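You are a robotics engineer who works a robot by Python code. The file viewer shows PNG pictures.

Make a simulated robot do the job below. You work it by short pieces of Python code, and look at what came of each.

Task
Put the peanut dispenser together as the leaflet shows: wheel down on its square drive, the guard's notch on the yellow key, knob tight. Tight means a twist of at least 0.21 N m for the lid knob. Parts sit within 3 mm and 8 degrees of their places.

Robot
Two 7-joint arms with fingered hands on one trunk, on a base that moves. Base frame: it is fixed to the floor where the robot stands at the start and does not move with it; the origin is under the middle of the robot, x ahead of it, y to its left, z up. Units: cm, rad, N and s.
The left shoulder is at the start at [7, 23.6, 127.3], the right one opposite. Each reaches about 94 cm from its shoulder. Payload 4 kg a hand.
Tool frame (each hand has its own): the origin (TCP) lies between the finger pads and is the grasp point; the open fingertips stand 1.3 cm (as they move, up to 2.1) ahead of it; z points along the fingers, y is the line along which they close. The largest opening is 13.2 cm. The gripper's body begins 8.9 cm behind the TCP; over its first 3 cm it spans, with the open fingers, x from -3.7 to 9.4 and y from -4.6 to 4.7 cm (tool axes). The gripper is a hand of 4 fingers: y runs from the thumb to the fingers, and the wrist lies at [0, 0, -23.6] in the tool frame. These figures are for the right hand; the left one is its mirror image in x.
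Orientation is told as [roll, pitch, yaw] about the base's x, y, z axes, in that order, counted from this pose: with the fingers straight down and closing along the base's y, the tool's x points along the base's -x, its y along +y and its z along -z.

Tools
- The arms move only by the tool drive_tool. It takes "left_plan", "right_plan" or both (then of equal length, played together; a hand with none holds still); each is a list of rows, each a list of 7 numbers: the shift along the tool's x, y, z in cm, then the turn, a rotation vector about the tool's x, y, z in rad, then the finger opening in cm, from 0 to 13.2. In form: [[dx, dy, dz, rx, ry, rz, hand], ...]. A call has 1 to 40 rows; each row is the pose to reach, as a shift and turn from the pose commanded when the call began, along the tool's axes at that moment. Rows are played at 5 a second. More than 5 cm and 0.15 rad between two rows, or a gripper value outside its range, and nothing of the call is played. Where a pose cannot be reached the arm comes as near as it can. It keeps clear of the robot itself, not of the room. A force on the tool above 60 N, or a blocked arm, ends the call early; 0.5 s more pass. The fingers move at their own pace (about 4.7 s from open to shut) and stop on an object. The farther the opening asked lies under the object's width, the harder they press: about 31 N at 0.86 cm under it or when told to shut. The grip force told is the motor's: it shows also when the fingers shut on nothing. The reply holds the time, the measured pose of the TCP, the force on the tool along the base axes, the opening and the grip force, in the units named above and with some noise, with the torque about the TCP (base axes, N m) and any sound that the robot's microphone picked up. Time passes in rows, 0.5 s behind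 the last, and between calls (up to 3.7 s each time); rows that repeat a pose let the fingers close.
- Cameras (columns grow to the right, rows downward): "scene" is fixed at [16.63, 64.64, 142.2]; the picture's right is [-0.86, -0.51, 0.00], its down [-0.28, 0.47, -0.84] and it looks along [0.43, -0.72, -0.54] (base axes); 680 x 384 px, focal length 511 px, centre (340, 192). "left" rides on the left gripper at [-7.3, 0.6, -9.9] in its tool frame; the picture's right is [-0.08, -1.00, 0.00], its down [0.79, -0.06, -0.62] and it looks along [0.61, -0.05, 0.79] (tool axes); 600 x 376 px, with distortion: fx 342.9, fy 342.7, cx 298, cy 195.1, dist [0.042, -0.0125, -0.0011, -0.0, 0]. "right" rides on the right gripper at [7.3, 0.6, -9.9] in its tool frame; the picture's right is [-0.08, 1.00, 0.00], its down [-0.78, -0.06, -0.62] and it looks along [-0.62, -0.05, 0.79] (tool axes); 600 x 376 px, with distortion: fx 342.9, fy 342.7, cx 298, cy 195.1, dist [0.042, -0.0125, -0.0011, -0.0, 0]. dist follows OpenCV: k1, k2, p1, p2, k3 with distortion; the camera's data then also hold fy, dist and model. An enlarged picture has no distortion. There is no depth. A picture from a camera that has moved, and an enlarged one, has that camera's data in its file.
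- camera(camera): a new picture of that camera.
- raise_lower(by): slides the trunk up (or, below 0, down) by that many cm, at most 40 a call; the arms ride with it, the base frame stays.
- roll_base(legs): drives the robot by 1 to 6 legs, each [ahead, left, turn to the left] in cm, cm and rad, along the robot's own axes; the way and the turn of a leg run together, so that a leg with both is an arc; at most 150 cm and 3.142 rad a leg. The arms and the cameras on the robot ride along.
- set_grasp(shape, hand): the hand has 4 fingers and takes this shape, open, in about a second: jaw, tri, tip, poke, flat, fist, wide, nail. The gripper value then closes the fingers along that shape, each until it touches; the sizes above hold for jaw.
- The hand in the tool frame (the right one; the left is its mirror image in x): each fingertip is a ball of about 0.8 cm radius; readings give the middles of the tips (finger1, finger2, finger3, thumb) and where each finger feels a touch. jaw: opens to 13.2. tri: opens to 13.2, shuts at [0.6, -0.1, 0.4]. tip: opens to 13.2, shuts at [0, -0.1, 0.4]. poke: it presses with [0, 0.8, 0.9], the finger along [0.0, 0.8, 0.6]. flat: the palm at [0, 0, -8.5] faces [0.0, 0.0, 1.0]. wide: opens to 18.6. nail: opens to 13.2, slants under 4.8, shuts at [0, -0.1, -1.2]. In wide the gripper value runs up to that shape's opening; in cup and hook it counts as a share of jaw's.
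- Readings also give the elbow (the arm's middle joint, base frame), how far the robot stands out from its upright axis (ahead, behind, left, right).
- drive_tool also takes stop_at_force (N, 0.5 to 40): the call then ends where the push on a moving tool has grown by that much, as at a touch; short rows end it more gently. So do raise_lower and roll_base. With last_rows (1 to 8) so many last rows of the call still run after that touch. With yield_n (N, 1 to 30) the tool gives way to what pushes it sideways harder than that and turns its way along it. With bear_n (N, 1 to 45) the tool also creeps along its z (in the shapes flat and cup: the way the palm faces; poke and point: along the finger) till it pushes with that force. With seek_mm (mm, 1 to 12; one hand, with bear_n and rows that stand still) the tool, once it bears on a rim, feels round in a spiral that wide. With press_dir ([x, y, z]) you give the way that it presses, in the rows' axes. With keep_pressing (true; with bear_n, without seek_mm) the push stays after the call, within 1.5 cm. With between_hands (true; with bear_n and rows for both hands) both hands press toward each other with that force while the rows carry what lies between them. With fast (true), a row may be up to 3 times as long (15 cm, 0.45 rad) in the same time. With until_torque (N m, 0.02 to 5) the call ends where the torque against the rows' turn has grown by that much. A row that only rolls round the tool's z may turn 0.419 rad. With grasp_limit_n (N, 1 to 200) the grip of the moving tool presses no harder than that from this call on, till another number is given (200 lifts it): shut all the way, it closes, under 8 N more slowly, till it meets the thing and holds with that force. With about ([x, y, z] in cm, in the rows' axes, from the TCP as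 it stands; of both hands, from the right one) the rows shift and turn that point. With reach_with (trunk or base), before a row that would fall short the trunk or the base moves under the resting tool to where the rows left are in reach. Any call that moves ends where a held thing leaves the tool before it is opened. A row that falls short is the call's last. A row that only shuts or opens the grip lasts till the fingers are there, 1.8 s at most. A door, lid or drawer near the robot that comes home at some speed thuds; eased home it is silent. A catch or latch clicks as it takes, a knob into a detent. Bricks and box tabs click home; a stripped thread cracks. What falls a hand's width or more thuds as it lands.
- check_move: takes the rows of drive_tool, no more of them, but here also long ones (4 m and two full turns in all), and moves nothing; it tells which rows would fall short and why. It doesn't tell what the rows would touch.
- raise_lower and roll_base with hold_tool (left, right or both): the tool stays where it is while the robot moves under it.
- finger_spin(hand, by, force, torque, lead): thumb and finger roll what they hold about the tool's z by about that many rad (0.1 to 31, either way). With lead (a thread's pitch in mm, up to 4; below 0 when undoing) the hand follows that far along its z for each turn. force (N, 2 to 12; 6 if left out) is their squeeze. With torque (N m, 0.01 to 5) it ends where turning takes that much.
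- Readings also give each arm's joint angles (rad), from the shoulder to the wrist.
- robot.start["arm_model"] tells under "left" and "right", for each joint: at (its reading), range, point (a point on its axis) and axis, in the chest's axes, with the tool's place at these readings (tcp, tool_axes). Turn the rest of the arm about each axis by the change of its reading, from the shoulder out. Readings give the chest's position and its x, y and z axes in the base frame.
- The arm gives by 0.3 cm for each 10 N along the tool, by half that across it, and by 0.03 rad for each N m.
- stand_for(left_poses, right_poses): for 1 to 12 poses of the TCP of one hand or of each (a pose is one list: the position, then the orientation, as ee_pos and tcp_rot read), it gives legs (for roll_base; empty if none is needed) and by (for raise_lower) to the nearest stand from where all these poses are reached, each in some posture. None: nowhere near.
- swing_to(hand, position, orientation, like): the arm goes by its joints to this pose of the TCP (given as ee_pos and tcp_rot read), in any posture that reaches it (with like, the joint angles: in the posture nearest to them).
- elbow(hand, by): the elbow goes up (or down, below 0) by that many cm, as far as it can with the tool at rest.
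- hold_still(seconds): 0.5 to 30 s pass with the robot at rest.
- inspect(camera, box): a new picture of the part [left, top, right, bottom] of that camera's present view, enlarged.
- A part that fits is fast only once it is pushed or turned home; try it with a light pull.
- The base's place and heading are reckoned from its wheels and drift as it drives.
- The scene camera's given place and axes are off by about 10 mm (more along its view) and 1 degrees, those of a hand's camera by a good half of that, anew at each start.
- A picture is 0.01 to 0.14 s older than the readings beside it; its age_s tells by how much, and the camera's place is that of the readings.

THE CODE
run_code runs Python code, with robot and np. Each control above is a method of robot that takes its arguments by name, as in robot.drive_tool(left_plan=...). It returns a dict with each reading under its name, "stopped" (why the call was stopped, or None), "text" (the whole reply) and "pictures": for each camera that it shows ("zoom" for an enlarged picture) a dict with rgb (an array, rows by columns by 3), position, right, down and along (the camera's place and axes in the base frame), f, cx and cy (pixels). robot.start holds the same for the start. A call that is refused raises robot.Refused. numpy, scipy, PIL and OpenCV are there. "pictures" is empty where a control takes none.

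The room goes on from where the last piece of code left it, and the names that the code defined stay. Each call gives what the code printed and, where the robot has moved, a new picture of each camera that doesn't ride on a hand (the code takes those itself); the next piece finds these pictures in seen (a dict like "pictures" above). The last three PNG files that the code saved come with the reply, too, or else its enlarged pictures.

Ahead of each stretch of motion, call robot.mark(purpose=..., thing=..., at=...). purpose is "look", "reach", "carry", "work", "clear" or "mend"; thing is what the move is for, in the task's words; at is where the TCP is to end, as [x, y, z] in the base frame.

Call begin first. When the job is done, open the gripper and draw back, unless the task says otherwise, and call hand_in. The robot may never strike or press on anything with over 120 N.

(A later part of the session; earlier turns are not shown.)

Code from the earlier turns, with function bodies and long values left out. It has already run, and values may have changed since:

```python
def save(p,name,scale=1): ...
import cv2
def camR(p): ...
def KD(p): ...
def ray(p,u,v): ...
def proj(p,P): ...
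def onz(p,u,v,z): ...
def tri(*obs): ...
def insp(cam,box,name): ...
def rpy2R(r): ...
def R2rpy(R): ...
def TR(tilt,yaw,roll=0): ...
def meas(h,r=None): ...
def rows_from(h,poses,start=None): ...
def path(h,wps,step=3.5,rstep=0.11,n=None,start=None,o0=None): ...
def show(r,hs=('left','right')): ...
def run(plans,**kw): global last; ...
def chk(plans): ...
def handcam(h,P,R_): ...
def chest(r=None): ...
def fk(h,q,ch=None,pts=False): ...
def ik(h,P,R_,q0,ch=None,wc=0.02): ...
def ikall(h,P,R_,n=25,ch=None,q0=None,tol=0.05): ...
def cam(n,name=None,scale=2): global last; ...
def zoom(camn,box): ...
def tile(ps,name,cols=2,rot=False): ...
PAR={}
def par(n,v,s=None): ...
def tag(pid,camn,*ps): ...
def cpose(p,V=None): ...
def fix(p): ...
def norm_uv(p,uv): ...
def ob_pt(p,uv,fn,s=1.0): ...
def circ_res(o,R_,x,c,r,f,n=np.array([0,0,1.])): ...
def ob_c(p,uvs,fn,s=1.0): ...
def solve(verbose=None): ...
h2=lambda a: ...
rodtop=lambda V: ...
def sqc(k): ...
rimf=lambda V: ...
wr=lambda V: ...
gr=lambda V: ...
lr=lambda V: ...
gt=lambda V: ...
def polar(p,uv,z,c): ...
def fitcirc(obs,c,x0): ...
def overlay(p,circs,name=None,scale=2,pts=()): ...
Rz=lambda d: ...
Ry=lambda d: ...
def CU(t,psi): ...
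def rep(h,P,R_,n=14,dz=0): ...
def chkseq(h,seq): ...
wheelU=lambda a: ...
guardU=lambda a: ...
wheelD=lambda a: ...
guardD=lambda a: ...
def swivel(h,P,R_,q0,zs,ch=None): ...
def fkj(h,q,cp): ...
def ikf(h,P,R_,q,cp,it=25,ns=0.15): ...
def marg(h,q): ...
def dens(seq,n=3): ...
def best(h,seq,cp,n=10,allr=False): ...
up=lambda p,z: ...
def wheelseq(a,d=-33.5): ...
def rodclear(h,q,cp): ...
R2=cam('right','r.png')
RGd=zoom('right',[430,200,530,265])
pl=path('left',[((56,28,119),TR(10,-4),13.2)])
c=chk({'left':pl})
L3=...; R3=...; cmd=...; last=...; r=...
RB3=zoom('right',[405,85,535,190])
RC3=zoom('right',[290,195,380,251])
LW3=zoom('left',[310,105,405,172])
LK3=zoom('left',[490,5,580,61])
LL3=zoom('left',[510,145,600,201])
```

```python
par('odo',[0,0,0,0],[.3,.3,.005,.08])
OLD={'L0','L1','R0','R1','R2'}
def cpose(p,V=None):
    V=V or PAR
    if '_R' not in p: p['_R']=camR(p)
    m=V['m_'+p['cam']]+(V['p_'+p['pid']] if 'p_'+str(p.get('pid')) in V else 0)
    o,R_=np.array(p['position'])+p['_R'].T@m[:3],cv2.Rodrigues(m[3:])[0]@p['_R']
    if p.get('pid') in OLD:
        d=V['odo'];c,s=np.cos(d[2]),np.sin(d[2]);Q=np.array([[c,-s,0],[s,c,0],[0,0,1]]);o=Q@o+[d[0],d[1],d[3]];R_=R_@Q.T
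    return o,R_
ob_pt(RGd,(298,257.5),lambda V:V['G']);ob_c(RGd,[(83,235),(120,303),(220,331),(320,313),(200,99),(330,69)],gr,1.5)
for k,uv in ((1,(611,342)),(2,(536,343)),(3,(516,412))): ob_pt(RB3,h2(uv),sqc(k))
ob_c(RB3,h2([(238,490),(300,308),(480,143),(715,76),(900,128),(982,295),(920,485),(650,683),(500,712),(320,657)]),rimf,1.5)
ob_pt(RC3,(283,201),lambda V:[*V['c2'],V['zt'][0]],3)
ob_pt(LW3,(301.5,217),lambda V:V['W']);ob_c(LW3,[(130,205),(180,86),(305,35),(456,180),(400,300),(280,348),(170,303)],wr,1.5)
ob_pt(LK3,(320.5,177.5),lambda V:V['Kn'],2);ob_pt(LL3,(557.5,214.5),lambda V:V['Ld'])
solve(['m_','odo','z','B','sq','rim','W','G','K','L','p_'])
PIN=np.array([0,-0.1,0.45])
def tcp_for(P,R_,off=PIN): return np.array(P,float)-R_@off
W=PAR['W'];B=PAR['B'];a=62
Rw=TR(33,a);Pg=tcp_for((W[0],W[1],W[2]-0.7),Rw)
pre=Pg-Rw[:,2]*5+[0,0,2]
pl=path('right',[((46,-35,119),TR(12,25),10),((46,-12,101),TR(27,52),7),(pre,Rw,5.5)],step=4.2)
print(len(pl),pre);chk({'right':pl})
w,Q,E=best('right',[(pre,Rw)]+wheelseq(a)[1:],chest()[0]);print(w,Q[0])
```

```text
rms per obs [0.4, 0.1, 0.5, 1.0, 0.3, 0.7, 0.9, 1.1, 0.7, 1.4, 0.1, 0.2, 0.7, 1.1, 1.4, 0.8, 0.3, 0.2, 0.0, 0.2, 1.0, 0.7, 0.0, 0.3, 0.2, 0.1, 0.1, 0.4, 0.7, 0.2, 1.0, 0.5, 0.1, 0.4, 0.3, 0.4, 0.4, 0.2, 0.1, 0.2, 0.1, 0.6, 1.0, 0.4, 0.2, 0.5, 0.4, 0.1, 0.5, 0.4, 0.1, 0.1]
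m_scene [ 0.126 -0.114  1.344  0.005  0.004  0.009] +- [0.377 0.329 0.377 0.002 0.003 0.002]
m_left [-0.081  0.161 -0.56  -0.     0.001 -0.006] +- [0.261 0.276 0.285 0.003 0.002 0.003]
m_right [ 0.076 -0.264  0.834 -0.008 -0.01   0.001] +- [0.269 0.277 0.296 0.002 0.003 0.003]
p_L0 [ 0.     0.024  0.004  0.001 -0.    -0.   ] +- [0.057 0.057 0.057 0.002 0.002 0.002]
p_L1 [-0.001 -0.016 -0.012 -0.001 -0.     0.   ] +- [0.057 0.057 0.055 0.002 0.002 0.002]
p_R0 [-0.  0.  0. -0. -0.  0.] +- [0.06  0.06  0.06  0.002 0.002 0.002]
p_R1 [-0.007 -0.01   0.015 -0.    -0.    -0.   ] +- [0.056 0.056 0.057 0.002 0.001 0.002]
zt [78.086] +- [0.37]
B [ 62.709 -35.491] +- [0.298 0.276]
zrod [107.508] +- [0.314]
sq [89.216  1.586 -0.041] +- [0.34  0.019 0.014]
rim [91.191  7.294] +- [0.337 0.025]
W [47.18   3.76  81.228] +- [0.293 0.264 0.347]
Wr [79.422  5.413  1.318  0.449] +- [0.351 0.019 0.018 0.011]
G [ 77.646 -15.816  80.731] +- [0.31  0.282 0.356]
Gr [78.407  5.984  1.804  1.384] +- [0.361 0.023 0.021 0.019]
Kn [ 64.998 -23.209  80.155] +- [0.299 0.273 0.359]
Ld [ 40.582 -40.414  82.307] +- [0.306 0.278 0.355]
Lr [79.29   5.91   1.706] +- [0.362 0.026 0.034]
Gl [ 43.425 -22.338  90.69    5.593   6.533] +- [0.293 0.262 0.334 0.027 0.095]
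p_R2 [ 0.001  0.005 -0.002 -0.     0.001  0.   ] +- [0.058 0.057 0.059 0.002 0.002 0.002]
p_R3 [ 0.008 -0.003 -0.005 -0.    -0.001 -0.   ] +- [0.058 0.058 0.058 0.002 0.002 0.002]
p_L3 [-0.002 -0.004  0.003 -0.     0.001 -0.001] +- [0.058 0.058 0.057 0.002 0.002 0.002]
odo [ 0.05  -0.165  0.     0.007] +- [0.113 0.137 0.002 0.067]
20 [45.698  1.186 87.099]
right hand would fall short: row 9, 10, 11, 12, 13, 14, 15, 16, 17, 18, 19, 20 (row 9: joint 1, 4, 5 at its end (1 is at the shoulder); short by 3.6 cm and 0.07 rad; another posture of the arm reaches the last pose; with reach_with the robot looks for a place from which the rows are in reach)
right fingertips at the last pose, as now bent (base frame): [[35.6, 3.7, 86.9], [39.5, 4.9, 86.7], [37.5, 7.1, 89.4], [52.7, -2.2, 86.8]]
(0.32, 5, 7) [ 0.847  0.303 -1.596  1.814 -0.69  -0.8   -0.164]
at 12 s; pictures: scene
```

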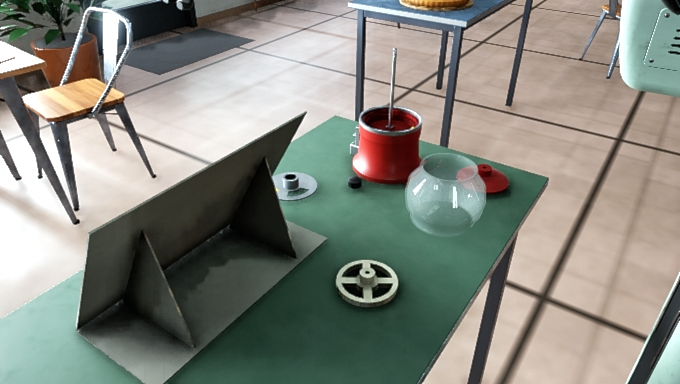

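```python
qR=np.array(last['right_joint angles']);cp=chest()[0]
for P,R_ in(((45,-3,98),TR(33,62)),((45,-6,106),TR(30,60))):
    q,e,_=ikf('right',np.array(P,float),R_,Q[0],cp,60);print(P,q,e)
    for t in np.linspace(0,1,9):
        qq=qR+(q-qR)*t;p,r_,_,Pp=fkj('right',qq,cp);print('  ',p.round(1),r_[:,2].round(2),Pp[3].round(),Pp[5].round())
```

```text
(45, -3, 98) [ 1.272  0.358 -1.73   2.137 -0.93  -0.689  0.407] 5.708825088749768e-13
   [ 42.8 -59.8 127. ] [ 0. -0. -1.] [ 13. -62. 161.] [ 43. -60. 151.]
   [ 43.8 -60.7 119.6] [ 0.09  0.13 -0.99] [ 12. -67. 153.] [ 42. -64. 143.]
   [ 45.9 -57.3 111.7] [ 0.14  0.24 -0.96] [ 13. -70. 145.] [ 43. -63. 134.]
   [ 48.6 -50.2 105.1] [ 0.17  0.34 -0.92] [ 17. -71. 137.] [ 45. -58. 127.]
   [ 51.  -40.3 100.7] [ 0.17  0.42 -0.89] [ 22. -70. 131.] [ 47. -50. 122.]
   [ 52.  -29.2  98.4] [ 0.17  0.47 -0.86] [ 29. -66. 126.] [ 48. -40. 119.]
   [ 51.1 -18.5  97.9] [ 0.17  0.5  -0.85] [ 36. -60. 124.] [ 47. -30. 118.]
   [48.5 -9.4 98. ] [ 0.2   0.49 -0.85] [ 42. -54. 125.] [ 44. -21. 118.]
   [45. -3. 98.] [ 0.26  0.48 -0.84] [ 46. -46. 127.] [ 39. -14. 118.]
(45, -6, 106) [ 1.713  0.329 -1.852  2.299 -0.949 -0.449  0.806] 1.1600847832408828e-13
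   [ 42.8 -59.8 127. ] [ 0. -0. -1.] [ 13. -62. 161.] [ 43. -60. 151.]
   [ 43.5 -59.6 120.4] [ 0.1   0.16 -0.98] [ 11. -67. 153.] [ 41. -63. 144.]
   [ 46.1 -54.7 114. ] [ 0.16  0.31 -0.94] [ 13. -70. 145.] [ 42. -62. 136.]
   [ 49.5 -46.1 109.7] [ 0.19  0.43 -0.88] [ 17. -71. 137.] [ 45. -56. 130.]
   [ 52.  -35.3 107.8] [ 0.18  0.53 -0.83] [ 24. -69. 132.] [ 48. -48. 127.]
   [ 52.3 -24.3 107.8] [ 0.16  0.57 -0.81] [ 32. -66. 130.] [ 49. -38. 127.]
   [ 50.5 -14.8 108.2] [ 0.15  0.56 -0.81] [ 39. -60. 132.] [ 47. -28. 127.]
   [ 47.4  -8.5 107.7] [ 0.17  0.51 -0.84] [ 45. -53. 136.] [ 43. -21. 128.]
   [ 45.  -6. 106.] [ 0.25  0.43 -0.87] [ 48. -45. 141.] [ 39. -16. 126.]
at 12 s; pictures: none, as the robot has not moved
```

```python
for P,R_ in(((45,-9,112),TR(20,58)),((44,-10,114),TR(14,58))):
    q,e,_=ikf('right',np.array(P,float),R_,Q[0],cp,60);print(P,q,e,marg('right',q))
    for t in np.linspace(0,1,9):
        qq=qR+(q-qR)*t;p,r_,_,Pp=fkj('right',qq,cp);print('  ',p.round(1),(p+r_@[0,-8,0]).round(1),Pp[3].round(),Pp[5].round())
```

```text
(45, -9, 112) [ 2.037  0.297 -1.868  2.303 -0.964 -0.059  0.992] 2.2539441496237913e-14 (np.float64(0.21045360477680042), 4)
   [ 42.8 -59.8 127. ] [ 42.8 -67.8 127. ] [ 13. -62. 161.] [ 43. -60. 151.]
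   [ 43.6 -58.5 121.6] [ 43.1 -66.3 119.9] [ 11. -67. 153.] [ 41. -63. 145.]
   [ 46.5 -52.6 116.8] [ 46.2 -59.9 113.6] [ 12. -71. 144.] [ 42. -62. 138.]
   [ 50.  -43.2 114.5] [ 50.6 -49.9 110.2] [ 18. -71. 138.] [ 46. -56. 134.]
   [ 52.  -32.1 114.7] [ 54.  -38.2 109.9] [ 25. -69. 134.] [ 49. -47. 133.]
   [ 51.5 -21.5 115.9] [ 54.9 -27.1 111.3] [ 34. -65. 134.] [ 50. -37. 134.]
   [ 48.8 -13.3 116.3] [ 53.6 -18.4 112.6] [ 40. -59. 138.] [ 48. -27. 135.]
   [ 45.8  -8.9 114.7] [ 51.8 -13.7 112.6] [ 45. -52. 144.] [ 44. -20. 136.]
   [ 45.  -9. 112.] [ 51.8 -13.2 112. ] [ 45. -44. 152.] [ 41. -16. 134.]
(44, -10, 114) [ 2.14   0.263 -1.865  2.279 -0.973  0.124  1.03 ] 1.5987211554602254e-14 (np.float64(0.23460143480594908), 4)
   [ 42.8 -59.8 127. ] [ 42.8 -67.8 127. ] [ 13. -62. 161.] [ 43. -60. 151.]
   [ 43.6 -58.  122. ] [ 43.1 -65.8 120.1] [ 11. -68. 153.] [ 41. -63. 145.]
   [ 46.6 -51.7 117.9] [ 46.4 -58.8 114.3] [ 12. -71. 144.] [ 42. -62. 139.]
   [ 50.  -41.9 116.4] [ 50.7 -48.4 111.7] [ 18. -71. 137.] [ 46. -56. 135.]
   [ 51.6 -30.8 117.3] [ 53.7 -36.5 112.1] [ 26. -69. 134.] [ 49. -47. 134.]
   [ 50.5 -20.3 118.8] [ 54.  -25.5 113.9] [ 34. -65. 135.] [ 50. -36. 136.]
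   [ 47.2 -12.6 119. ] [ 52.2 -17.4 115.1] [ 41. -59. 140.] [ 48. -27. 138.]
   [ 44.2  -9.  117. ] [ 50.4 -13.6 114.8] [ 44. -51. 147.] [ 45. -19. 138.]
   [ 44. -10. 114.] [ 50.8 -14.2 114. ] [ 43. -43. 155.] [ 41. -15. 137.]
at 12 s; pictures: none, as the robot has not moved
```

```python
P,R_=np.array((45,-8,110.)),TR(24,59)
q,e,_=ikf('right',P,R_,Q[0],cp,60)
robot.mark(purpose='reach',thing='wheel',at=[float(x) for x in Pg])
r=robot.swing_to(hand='right',position=P.tolist(),orientation=R2rpy(R_).tolist(),like=q.tolist());last=r;show(r);print(r['right_joint angles'])
cmd['right']=(P,R_)
pl=path('right',[(pre,Rw,5.5)],step=3.2)
c=chk({'right':pl})
chkseq('right',dens([(pre,Rw)]+wheelseq(a)[1:],3))
if not r['stopped'] and 'every row' in c['text']:
    r=run({'right':pl});print(r['right_joint angles'],r['right_fingertips'],r['right_elbow'],r['chest position'])
    R4=cam('right','r.png')
```

```text
t 17.2 stopped: None
  left [62.95, 15.39, 129.22] [ 0.1 -9.7 -4.1] F [0.1, -0.1, 0.2] T [0.0, -0.02, 0.0] open 13.2 grip 0.0
  right [44.94, -8.1, 109.94] [ -0.1 -23.9  59. ] F [0.4, -0.2, 0.4] T [0.03, -0.03, 0.02] open 13.18 grip 0.1
[1.909, 0.314, -1.827, 2.328, -1.009, -0.215, 0.956]
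every row is in reach
right fingertips at the last pose, as now bent (base frame): [[35.5, 3.7, 86.9], [39.3, 4.9, 86.7], [37.3, 7.1, 89.4], [52.5, -2.2, 86.8]]
every row is in reach
t 19.6 stopped: None
  right [45.65, 1.27, 87.0] [ -0.1 -33.   62.1] F [0.3, 0.5, 0.7] T [0.01, 0.01, 0.01] open 5.94 grip 0.1
  | right joints allow a turn about the tool's z of: [4.887, -3.665]
[1.354, 0.099, -2.178, 1.843, -0.424, -0.648, 0.33] [[2.25, 10.23, -1.19], [-0.11, 3.6, 0.48], [-2.33, 10.2, -1.18], [0.04, -4.12, 0.4]] [47.71, -37.18, 128.05] [7.55, -12.91, 137.32]
at 20 s; pictures: scene, r.png
```

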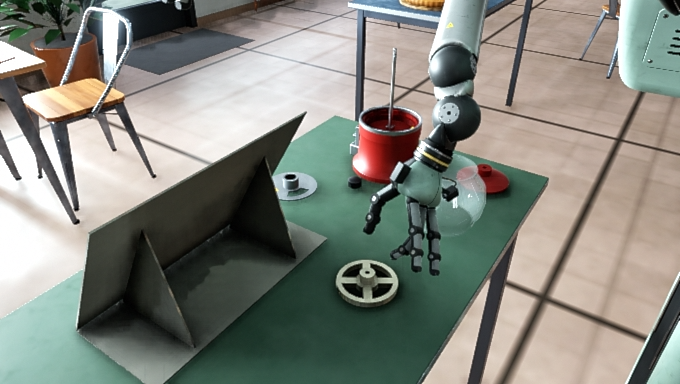

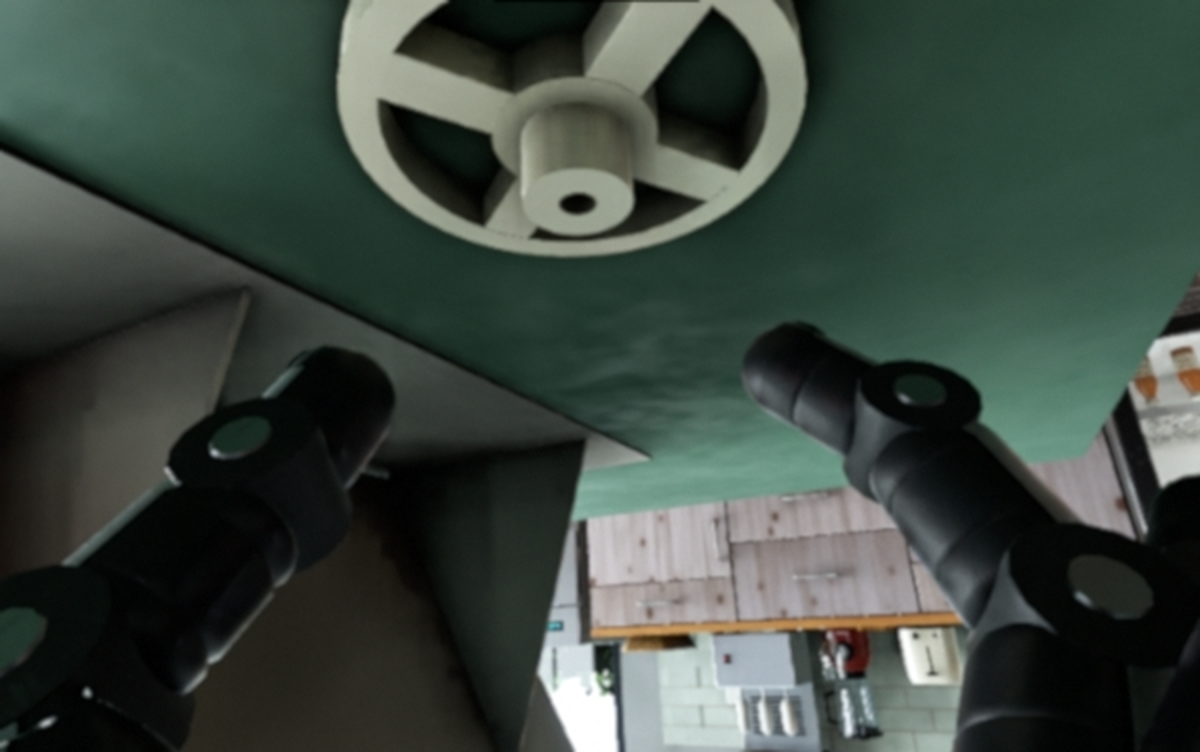

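```python
rr=robot.camera(camera='right');print({k:v for k,v in rr.items() if k.startswith('right') or k=='time'})
RW4=zoom('right',[160,0,415,140]);RF4=zoom('right',[120,120,450,260]);SF4=zoom('scene',[345,195,460,290]);LF4=cam('left')
tag('R4','right',RW4,RF4);tag('S','scene',SF4);tag('L4','left',LF4)
def toolpose(p):
    s=1 if p['cam']=='right' else -1
    c=handcam(p['cam'],np.zeros(3),np.eye(3));Rt=camR(p).T@camR(c)
    return np.array(p['position'])-Rt@c['position'],Rt
P4,Rt4=toolpose(RW4);print(P4,np.degrees(R2rpy(Rt4)))
tips=np.array(rr.get('right_fingertips',last['right_fingertips']));TP=P4+tips@Rt4.T
Wr=PAR['Wr']
overlay(RW4,[(*W,Wr[2]),(*W,Wr[3]),(*W[:2],Wr[0],Wr[1])],'a.png')
overlay(RF4,[],'b.png',pts=TP);overlay(SF4,[],'c.png',pts=TP);
```

```text
{}
[45.732  1.166 86.865] [ -0.091 -32.855  61.893]
at 20 s; pictures: a.png, b.png, c.png
```

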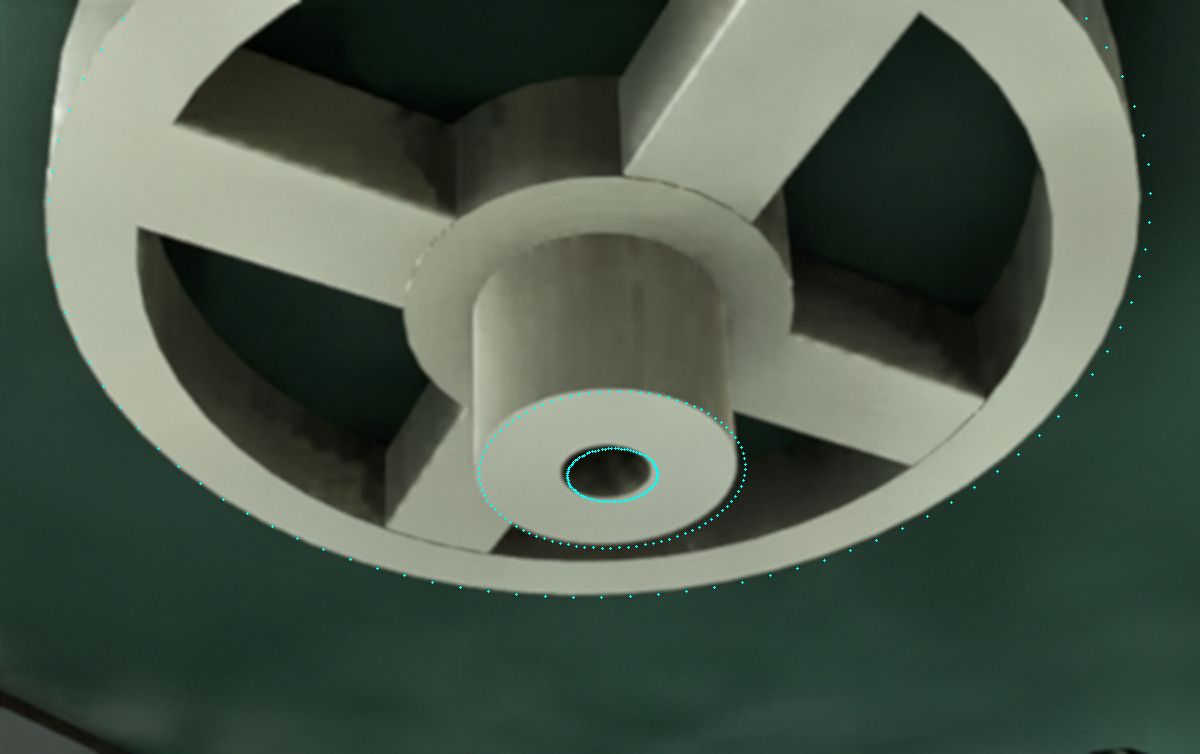

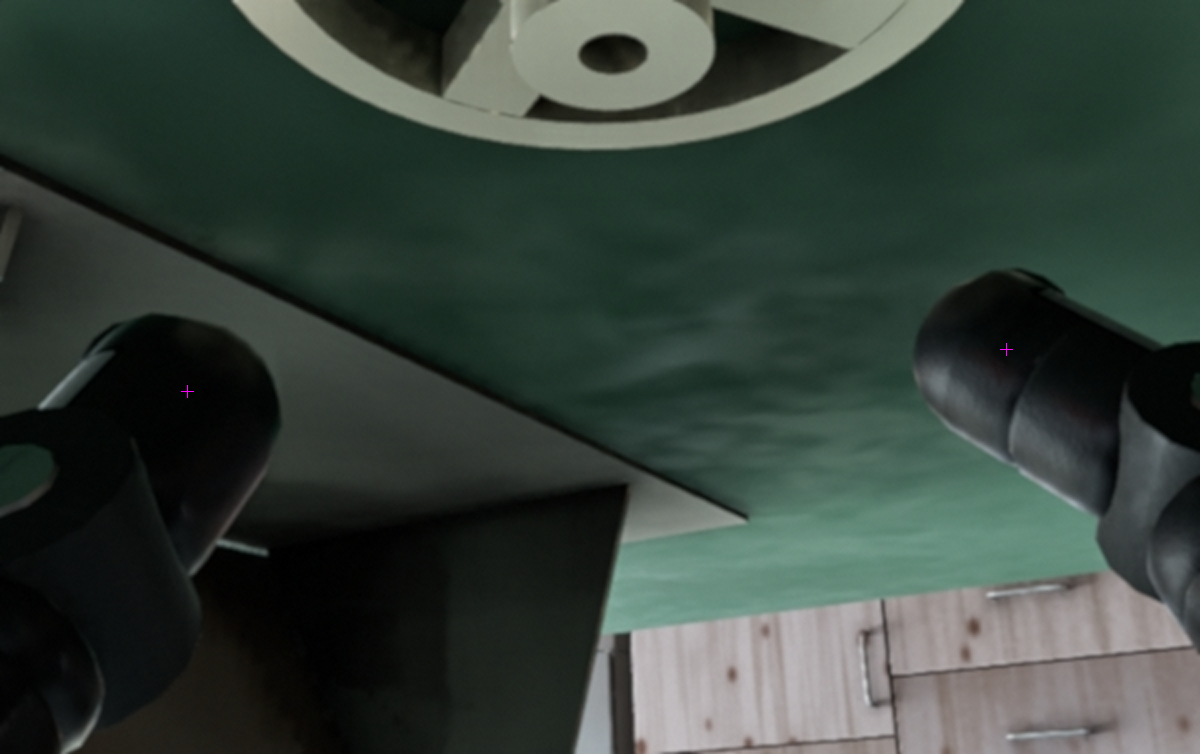

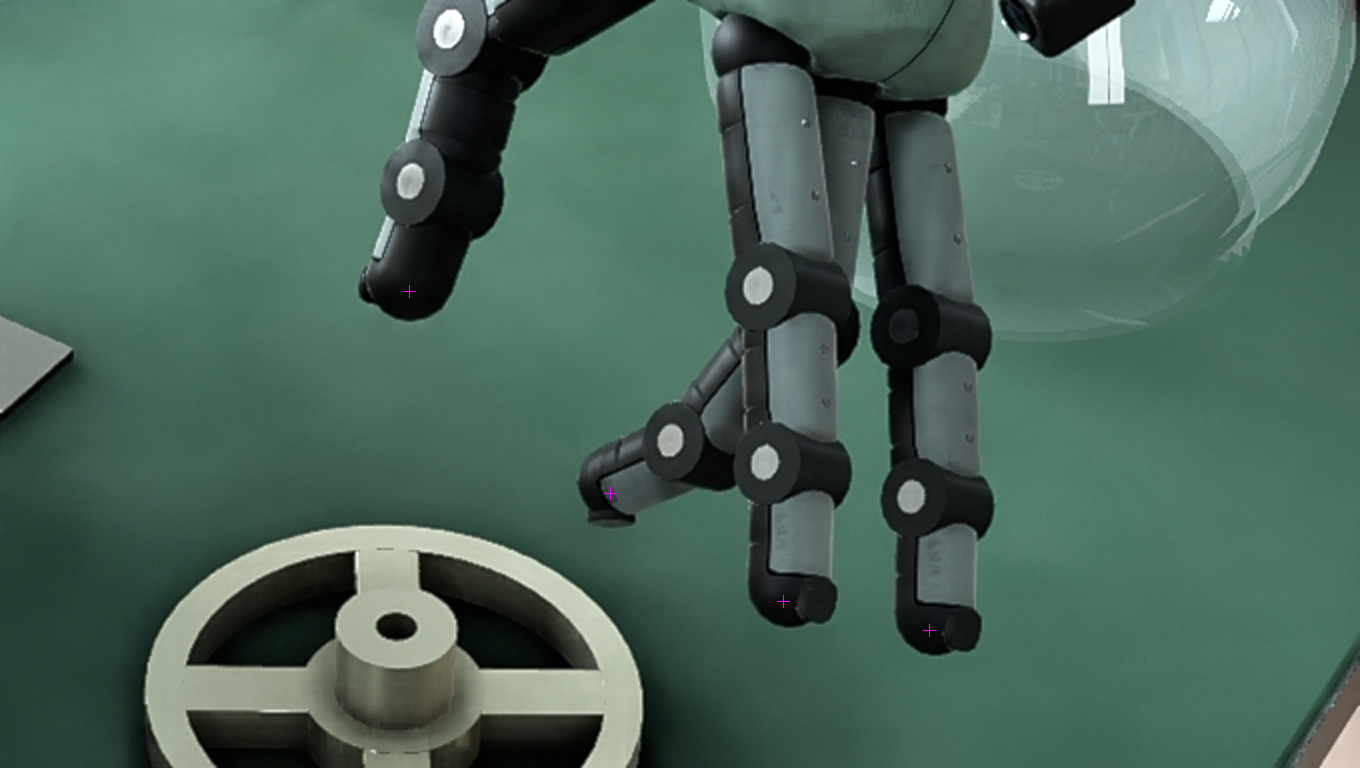

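```python
ob_pt(RW4,h2((607,472)),lambda V:V['W'])
ob_c(RW4,h2([(474,468),(738,465),(605,388),(600,544)]),lambda V:[*V['W'],V['Wr'][2]])
ob_c(RW4,h2([(45,200),(100,388),(300,535),(590,596),(900,517),(1080,372),(1140,190)]),wr,1.5)
def tipf(p,t):
    c=handcam(p['cam'],np.zeros(3),np.eye(3));x=camR(c)@(np.array(t)-c['position']);Rp=camR(p)
    def f(V):
        m=V['p_'+p['pid']];return np.array(p['position'])+Rp.T@m[:3]+(cv2.Rodrigues(m[3:])[0]@Rp).T@x
    return f
for uv,i in(((190,403),3),((1000,356),1)): ob_pt(RF4,h2(uv),tipf(RW4,tips[i]),4)
for uv,i in(((410,281),3),((617,484),1),((789,589),2),((934,617),0)): ob_pt(SF4,h2(uv),tipf(RW4,tips[i]),2.5)
solve(['m_','odo','z','B','sq','rim','W','G','K','L','p_R4'])
W=PAR['W'];B=PAR['B']
print([polar(RW4,h2(uv),PAR['Wr'][0],W) for uv in[(173,123),(137,227),(387,527),(490,553),(910,467),(985,398),(920,12)]])
Pg=tcp_for((W[0],W[1],W[2]-0.55),Rw);print(Pg)
```

```text
rms per obs [0.4, 0.1, 0.5, 1.0, 0.3, 0.7, 0.9, 1.1, 0.7, 1.4, 0.2, 0.2, 0.7, 1.1, 1.4, 0.8, 0.4, 0.2, 0.0, 0.2, 1.0, 0.7, 0.0, 0.3, 0.1, 0.1, 0.2, 0.4, 0.6, 0.2, 1.0, 0.5, 0.1, 0.4, 0.3, 0.4, 0.4, 0.2, 0.1, 0.3, 0.0, 0.6, 1.0, 0.4, 0.2, 0.5, 0.4, 0.2, 0.5, 0.4, 0.1, 0.1, 0.3, 0.1, 0.8, 0.5, 0.4, 0.5, 0.3, 0.1, 0.3]
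m_scene [-0.057  0.073  1.261  0.005  0.003  0.008] +- [0.201 0.176 0.194 0.002 0.002 0.002]
m_left [-0.15   0.046 -0.509 -0.001  0.002 -0.007] +- [0.14  0.143 0.132 0.002 0.002 0.002]
m_right [ 0.113 -0.366  0.86  -0.008 -0.009 -0.001] +- [0.05  0.053 0.071 0.002 0.002 0.002]
zt [77.896] +- [0.137]
B [ 62.734 -35.488] +- [0.111 0.104]
zrod [107.371] +- [0.086]
sq [89.05   1.589 -0.043] +- [0.097 0.019 0.014]
rim [91.029  7.306] +- [0.095 0.017]
W [47.239  3.84  81.034] +- [0.073 0.077 0.079]
Wr [79.213  5.423  1.32   0.45 ] +- [0.084 0.015 0.011 0.011]
G [ 77.722 -15.799  80.554] +- [0.106 0.122 0.103]
Gr [78.227  5.994  1.807  1.387] +- [0.107 0.018 0.02  0.019]
Kn [ 65.046 -23.19   79.974] +- [0.098 0.106 0.11 ]
Ld [ 40.564 -40.381  82.128] +- [0.109 0.098 0.105]
Lr [79.106  5.92   1.709] +- [0.115 0.02  0.034]
Gl [ 43.438 -22.279  90.524   5.602   6.541] +- [0.089 0.085 0.089 0.021 0.093]
odo [ 0.039 -0.179  0.    -0.014] +- [0.101 0.128 0.002 0.061]
p_R4 [ 0.     0.015 -0.003  0.    -0.001 -0.001] +- [0.057 0.056 0.057 0.002 0.002 0.002]
[(4.6, -68.7), (4.6, -51.3), (4.56, 21.4), (4.59, 39.0), (4.6, 111.4), (4.57, 129.4), (4.59, -158.3)]
[47.036  3.67  80.861]
at 20 s; pictures: none, as the robot has not moved
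```

```python
robot.mark(purpose='reach',thing='wheel',at=[float(x) for x in Pg])
pl=path('right',[(Pg,Rw,4.2)],step=1.6)
pl+= [(Pg,Rw,1.2)]*4
r=run({'right':pl},grasp_limit_n=15);print(r['text'])
R5=cam('right','r.png');S5=zoom('scene',[325,235,425,315]);save(S5,'a.png',2)
```

```text
t 23.4 stopped: None
  right [47.03, 3.9, 80.84] [ -0.1 -33.   62.1] F [-0.3, -0.2, 0.1] T [-0.01, -0.02, 0.05] open 2.08 grip 7.2
  | left_mean force: [0.05, -0.1, -0.11]
  | right_mean force: [-0.04, -0.14, 0.07]
  | right_touch: [-, [0.12, 1.19, 0.43], -, [0.09, -1.34, 0.3]]
  | right joints allow a turn about the tool's z of: [4.712, -3.491]
time: 23.4
left_ee_pos: [62.95, 15.41, 129.21]
left_tcp_rot: [0.001, -0.17, -0.072]
left_contact_force: [0.2, 0.3, -0.3]
left_mean force: [0.05, -0.1, -0.11]
left_torque: [0.02, 0.01, -0.01]
left_opening: 13.2
left_finger_force: 0.0
left_shape: jaw
left_fingertips: [[-2.29, 7.39, 0.47], [0.02, 7.46, 0.49], [2.33, 7.44, 0.49], [-0.04, -7.56, 0.38]]
left_joint angles: [2.525, 0.688, -2.276, 1.747, -1.309, 0.546, -2.293]
left_elbow: [32.03, 30.61, 159.3]
right_ee_pos: [47.03, 3.9, 80.84]
right_tcp_rot: [-0.001, -0.576, 1.083]
right_contact_force: [-0.3, -0.2, 0.1]
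right_mean force: [-0.04, -0.14, 0.07]
right_torque: [-0.01, -0.02, 0.05]
right_opening: 2.08
right_finger_force: 7.2
right_shape: tip
right_fingertips: [[2.29, 8.07, 0.19], [0.0, 1.85, 0.51], [-2.33, 8.07, 0.22], [0.01, -2.06, 0.43]]
right_touch: [-, [0.12, 1.19, 0.43], -, [0.09, -1.34, 0.3]]
right_joint angles: [1.227, 0.012, -2.222, 1.597, -0.316, -0.574, 0.218]
right_elbow: [46.14, -34.5, 123.53]
right joints allow a turn about the tool's z of: [4.712, -3.491]
trunk travel left (down, up): [-85.2, 8.8]
robot x, y, heading: [7.35, -12.93, 0.002]
stands out: [63.7, 28.8, 52.4, 30.5]
chest position: [7.45, -12.81, 137.24]
chest axes: [[1.0, 0.0022, -0.0034], [-0.0022, 1.0, -0.0013], [0.0034, 0.0013, 1.0]]
at 23 s; pictures: scene, r.png, a.png
```

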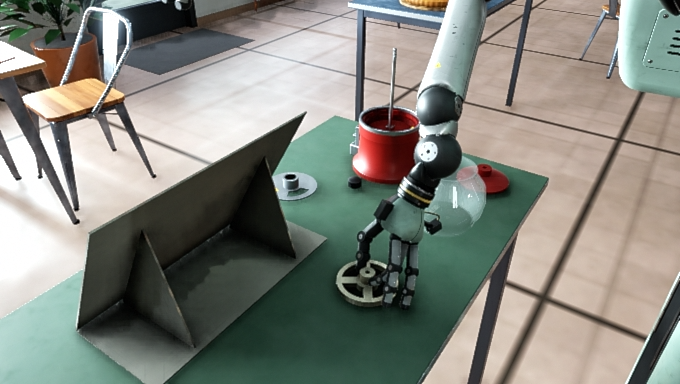

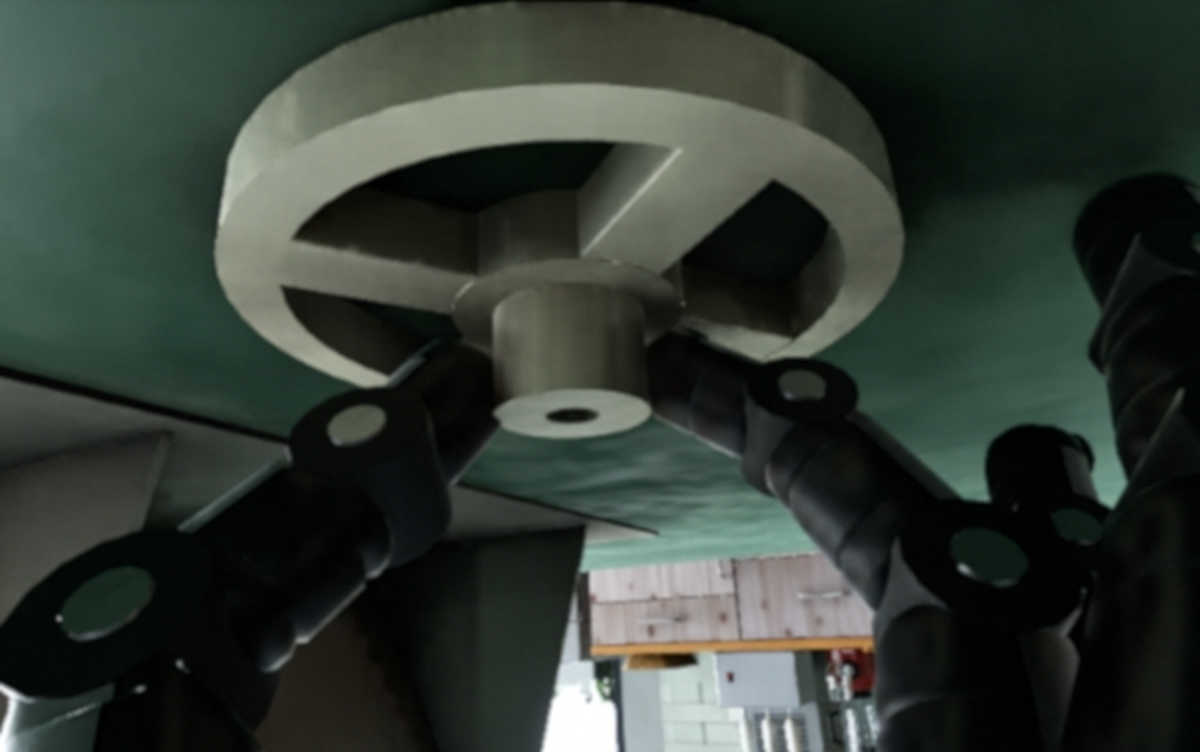

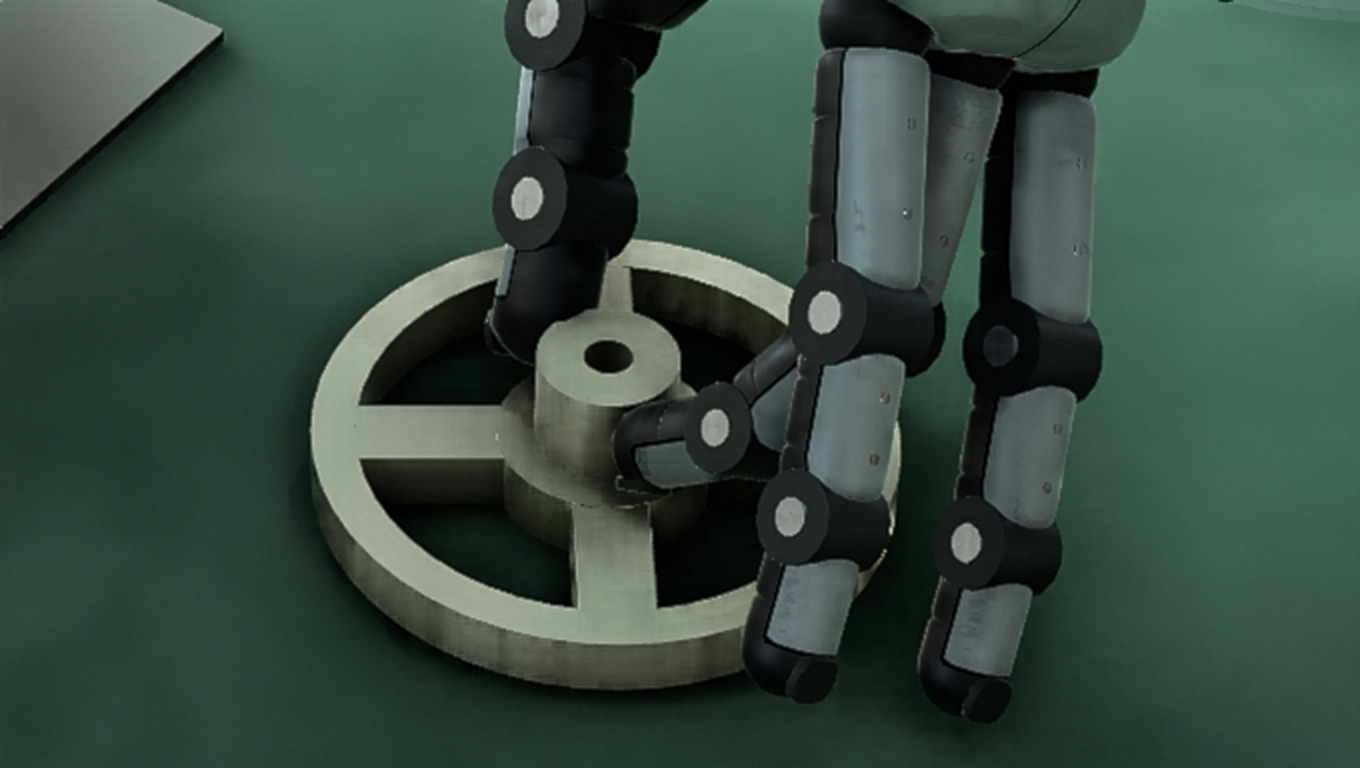

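```python
R1_=TR(33,28.8);Ptop=tcp_for((B[0],B[1],111.3),R1_)
Pside=Ptop+np.array([-2.5,9.5,0])
pl=path('right',[(Pg+[0,0,4],Rw,1.2),((52,-4,99),TR(33,52),1.2),((57.5,-17,109.5),TR(33,37),1.2),(Pside,R1_,1.2)],step=2.6,rstep=0.07)
c=chk({'right':pl})
if 'every row' in c['text']:
    robot.mark(purpose='carry',thing='wheel',at=[float(Ptop[0]),float(Ptop[1]),91.0])
    r=run({'right':pl});print(r['right_joint angles'],r['right_fingertips'],r['right_elbow'],r['chest position'])
    R6=cam('right','r.png');S6=zoom('scene',[320,0,440,70]);save(S6,'a.png',2)
```

```text
every row is in reach
right fingertips at the last pose, as now bent (base frame): [[54.5, -19.8, 110.3], [59.4, -24.3, 111.3], [57.9, -17.9, 112.8], [61.2, -27.8, 111.3]]
t 28.7 stopped: None
  right [59.85, -25.99, 111.75] [ -0.4 -32.9  29.1] F [-0.1, 0.1, -1.2] T [-0.02, 0.02, -0.01] open 2.11 grip 15.3
  | right_touch: [-, [0.08, 1.19, 0.46], -, [0.11, -1.44, 0.16]]
  | right joints allow a turn about the tool's z of: [2.094, -3.84]
[1.861, 0.876, -1.864, 2.265, -1.021, -0.344, 0.819] [[2.33, 7.78, 0.31], [-0.01, 1.65, 0.48], [-2.27, 7.86, 0.25], [0.07, -1.96, 0.22]] [38.02, -61.25, 143.04] [7.54, -12.96, 137.19]
at 29 s; pictures: scene, r.png, a.png
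```

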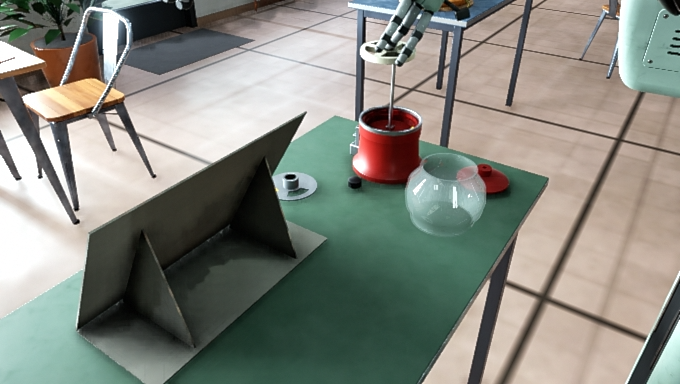

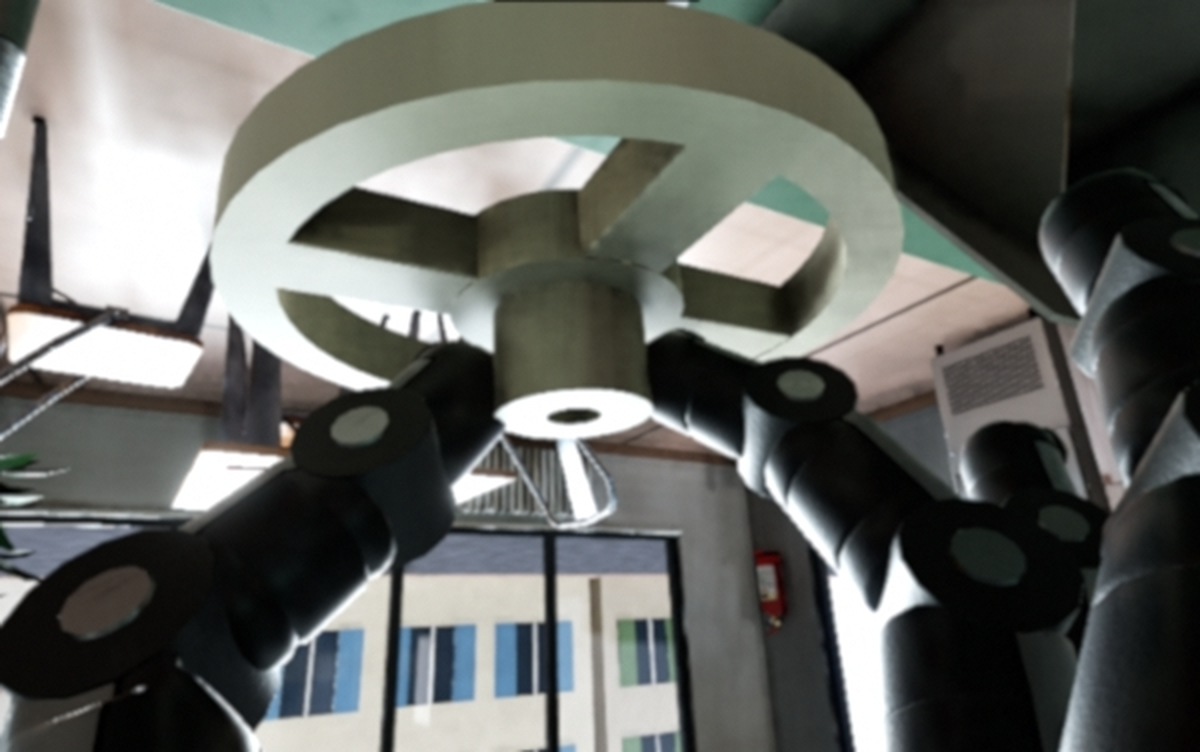

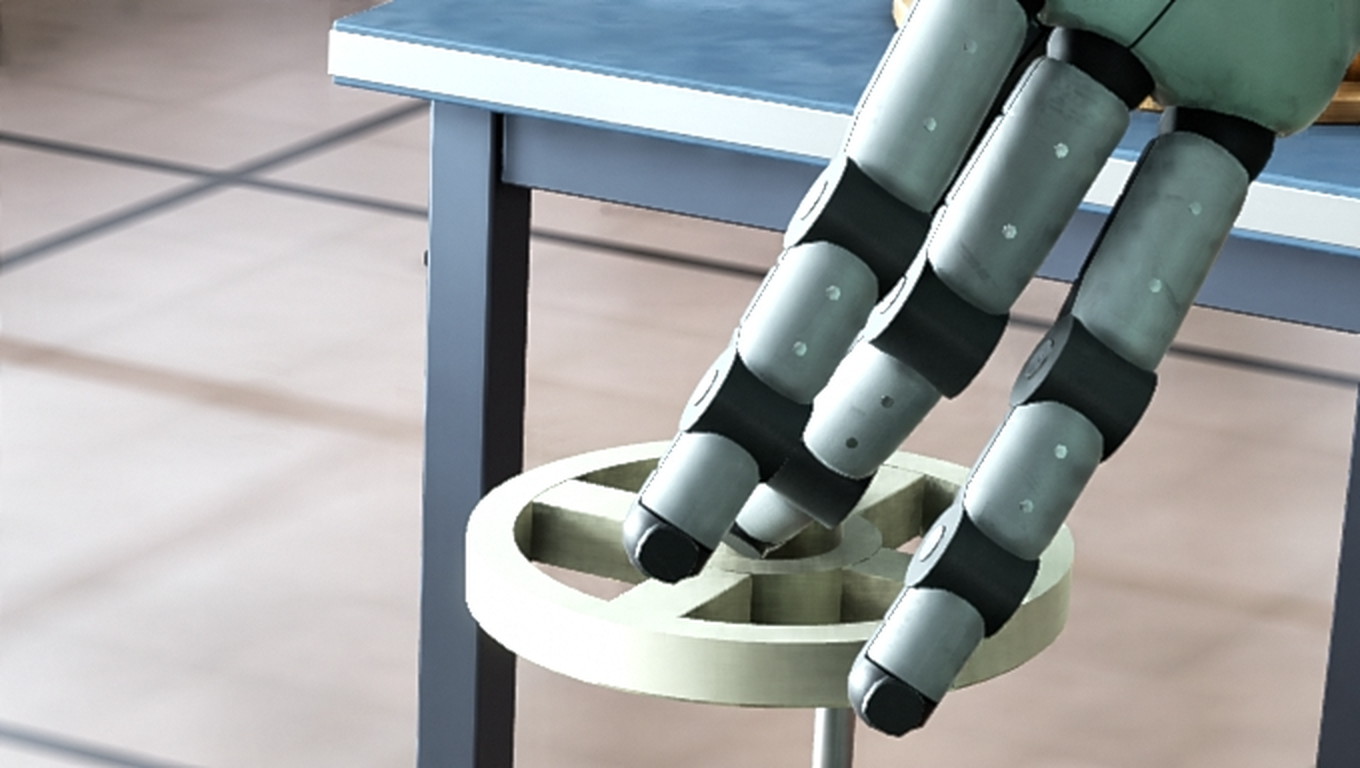

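```python
RW6=zoom('right',[100,0,460,225]);RR6=zoom('right',[0,0,100,80]);S6=zoom('scene',[345,22,435,72])
tag('R6','right',RW6,RR6);tag('S','scene',S6)
P6,Rt6=toolpose(RW6);print(P6,np.degrees(R2rpy(Rt6)),cmd['right'][0])
c=P6+Rt6@PIN
cs=[(c[0],c[1],c[2]+0.55,1.32),(c[0],c[1],c[2]+0.55,.45),(c[0],c[1],c[2]-1.27,5.42),(c[0],c[1],c[2]-2.57,5.42)]
overlay(RW6,cs,'a.png');overlay(S6,cs,'b.png');zr=PAR['zrod'][0]
overlay(RR6,[(*B,zr,.3),(*B,zr-2,.4)],'c.png');
```

```text
[ 59.877 -26.085 111.661] [ -0.265 -32.928  29.008] [ 59.971 -26.018 111.677]
at 29 s; pictures: a.png, b.png, c.png
```

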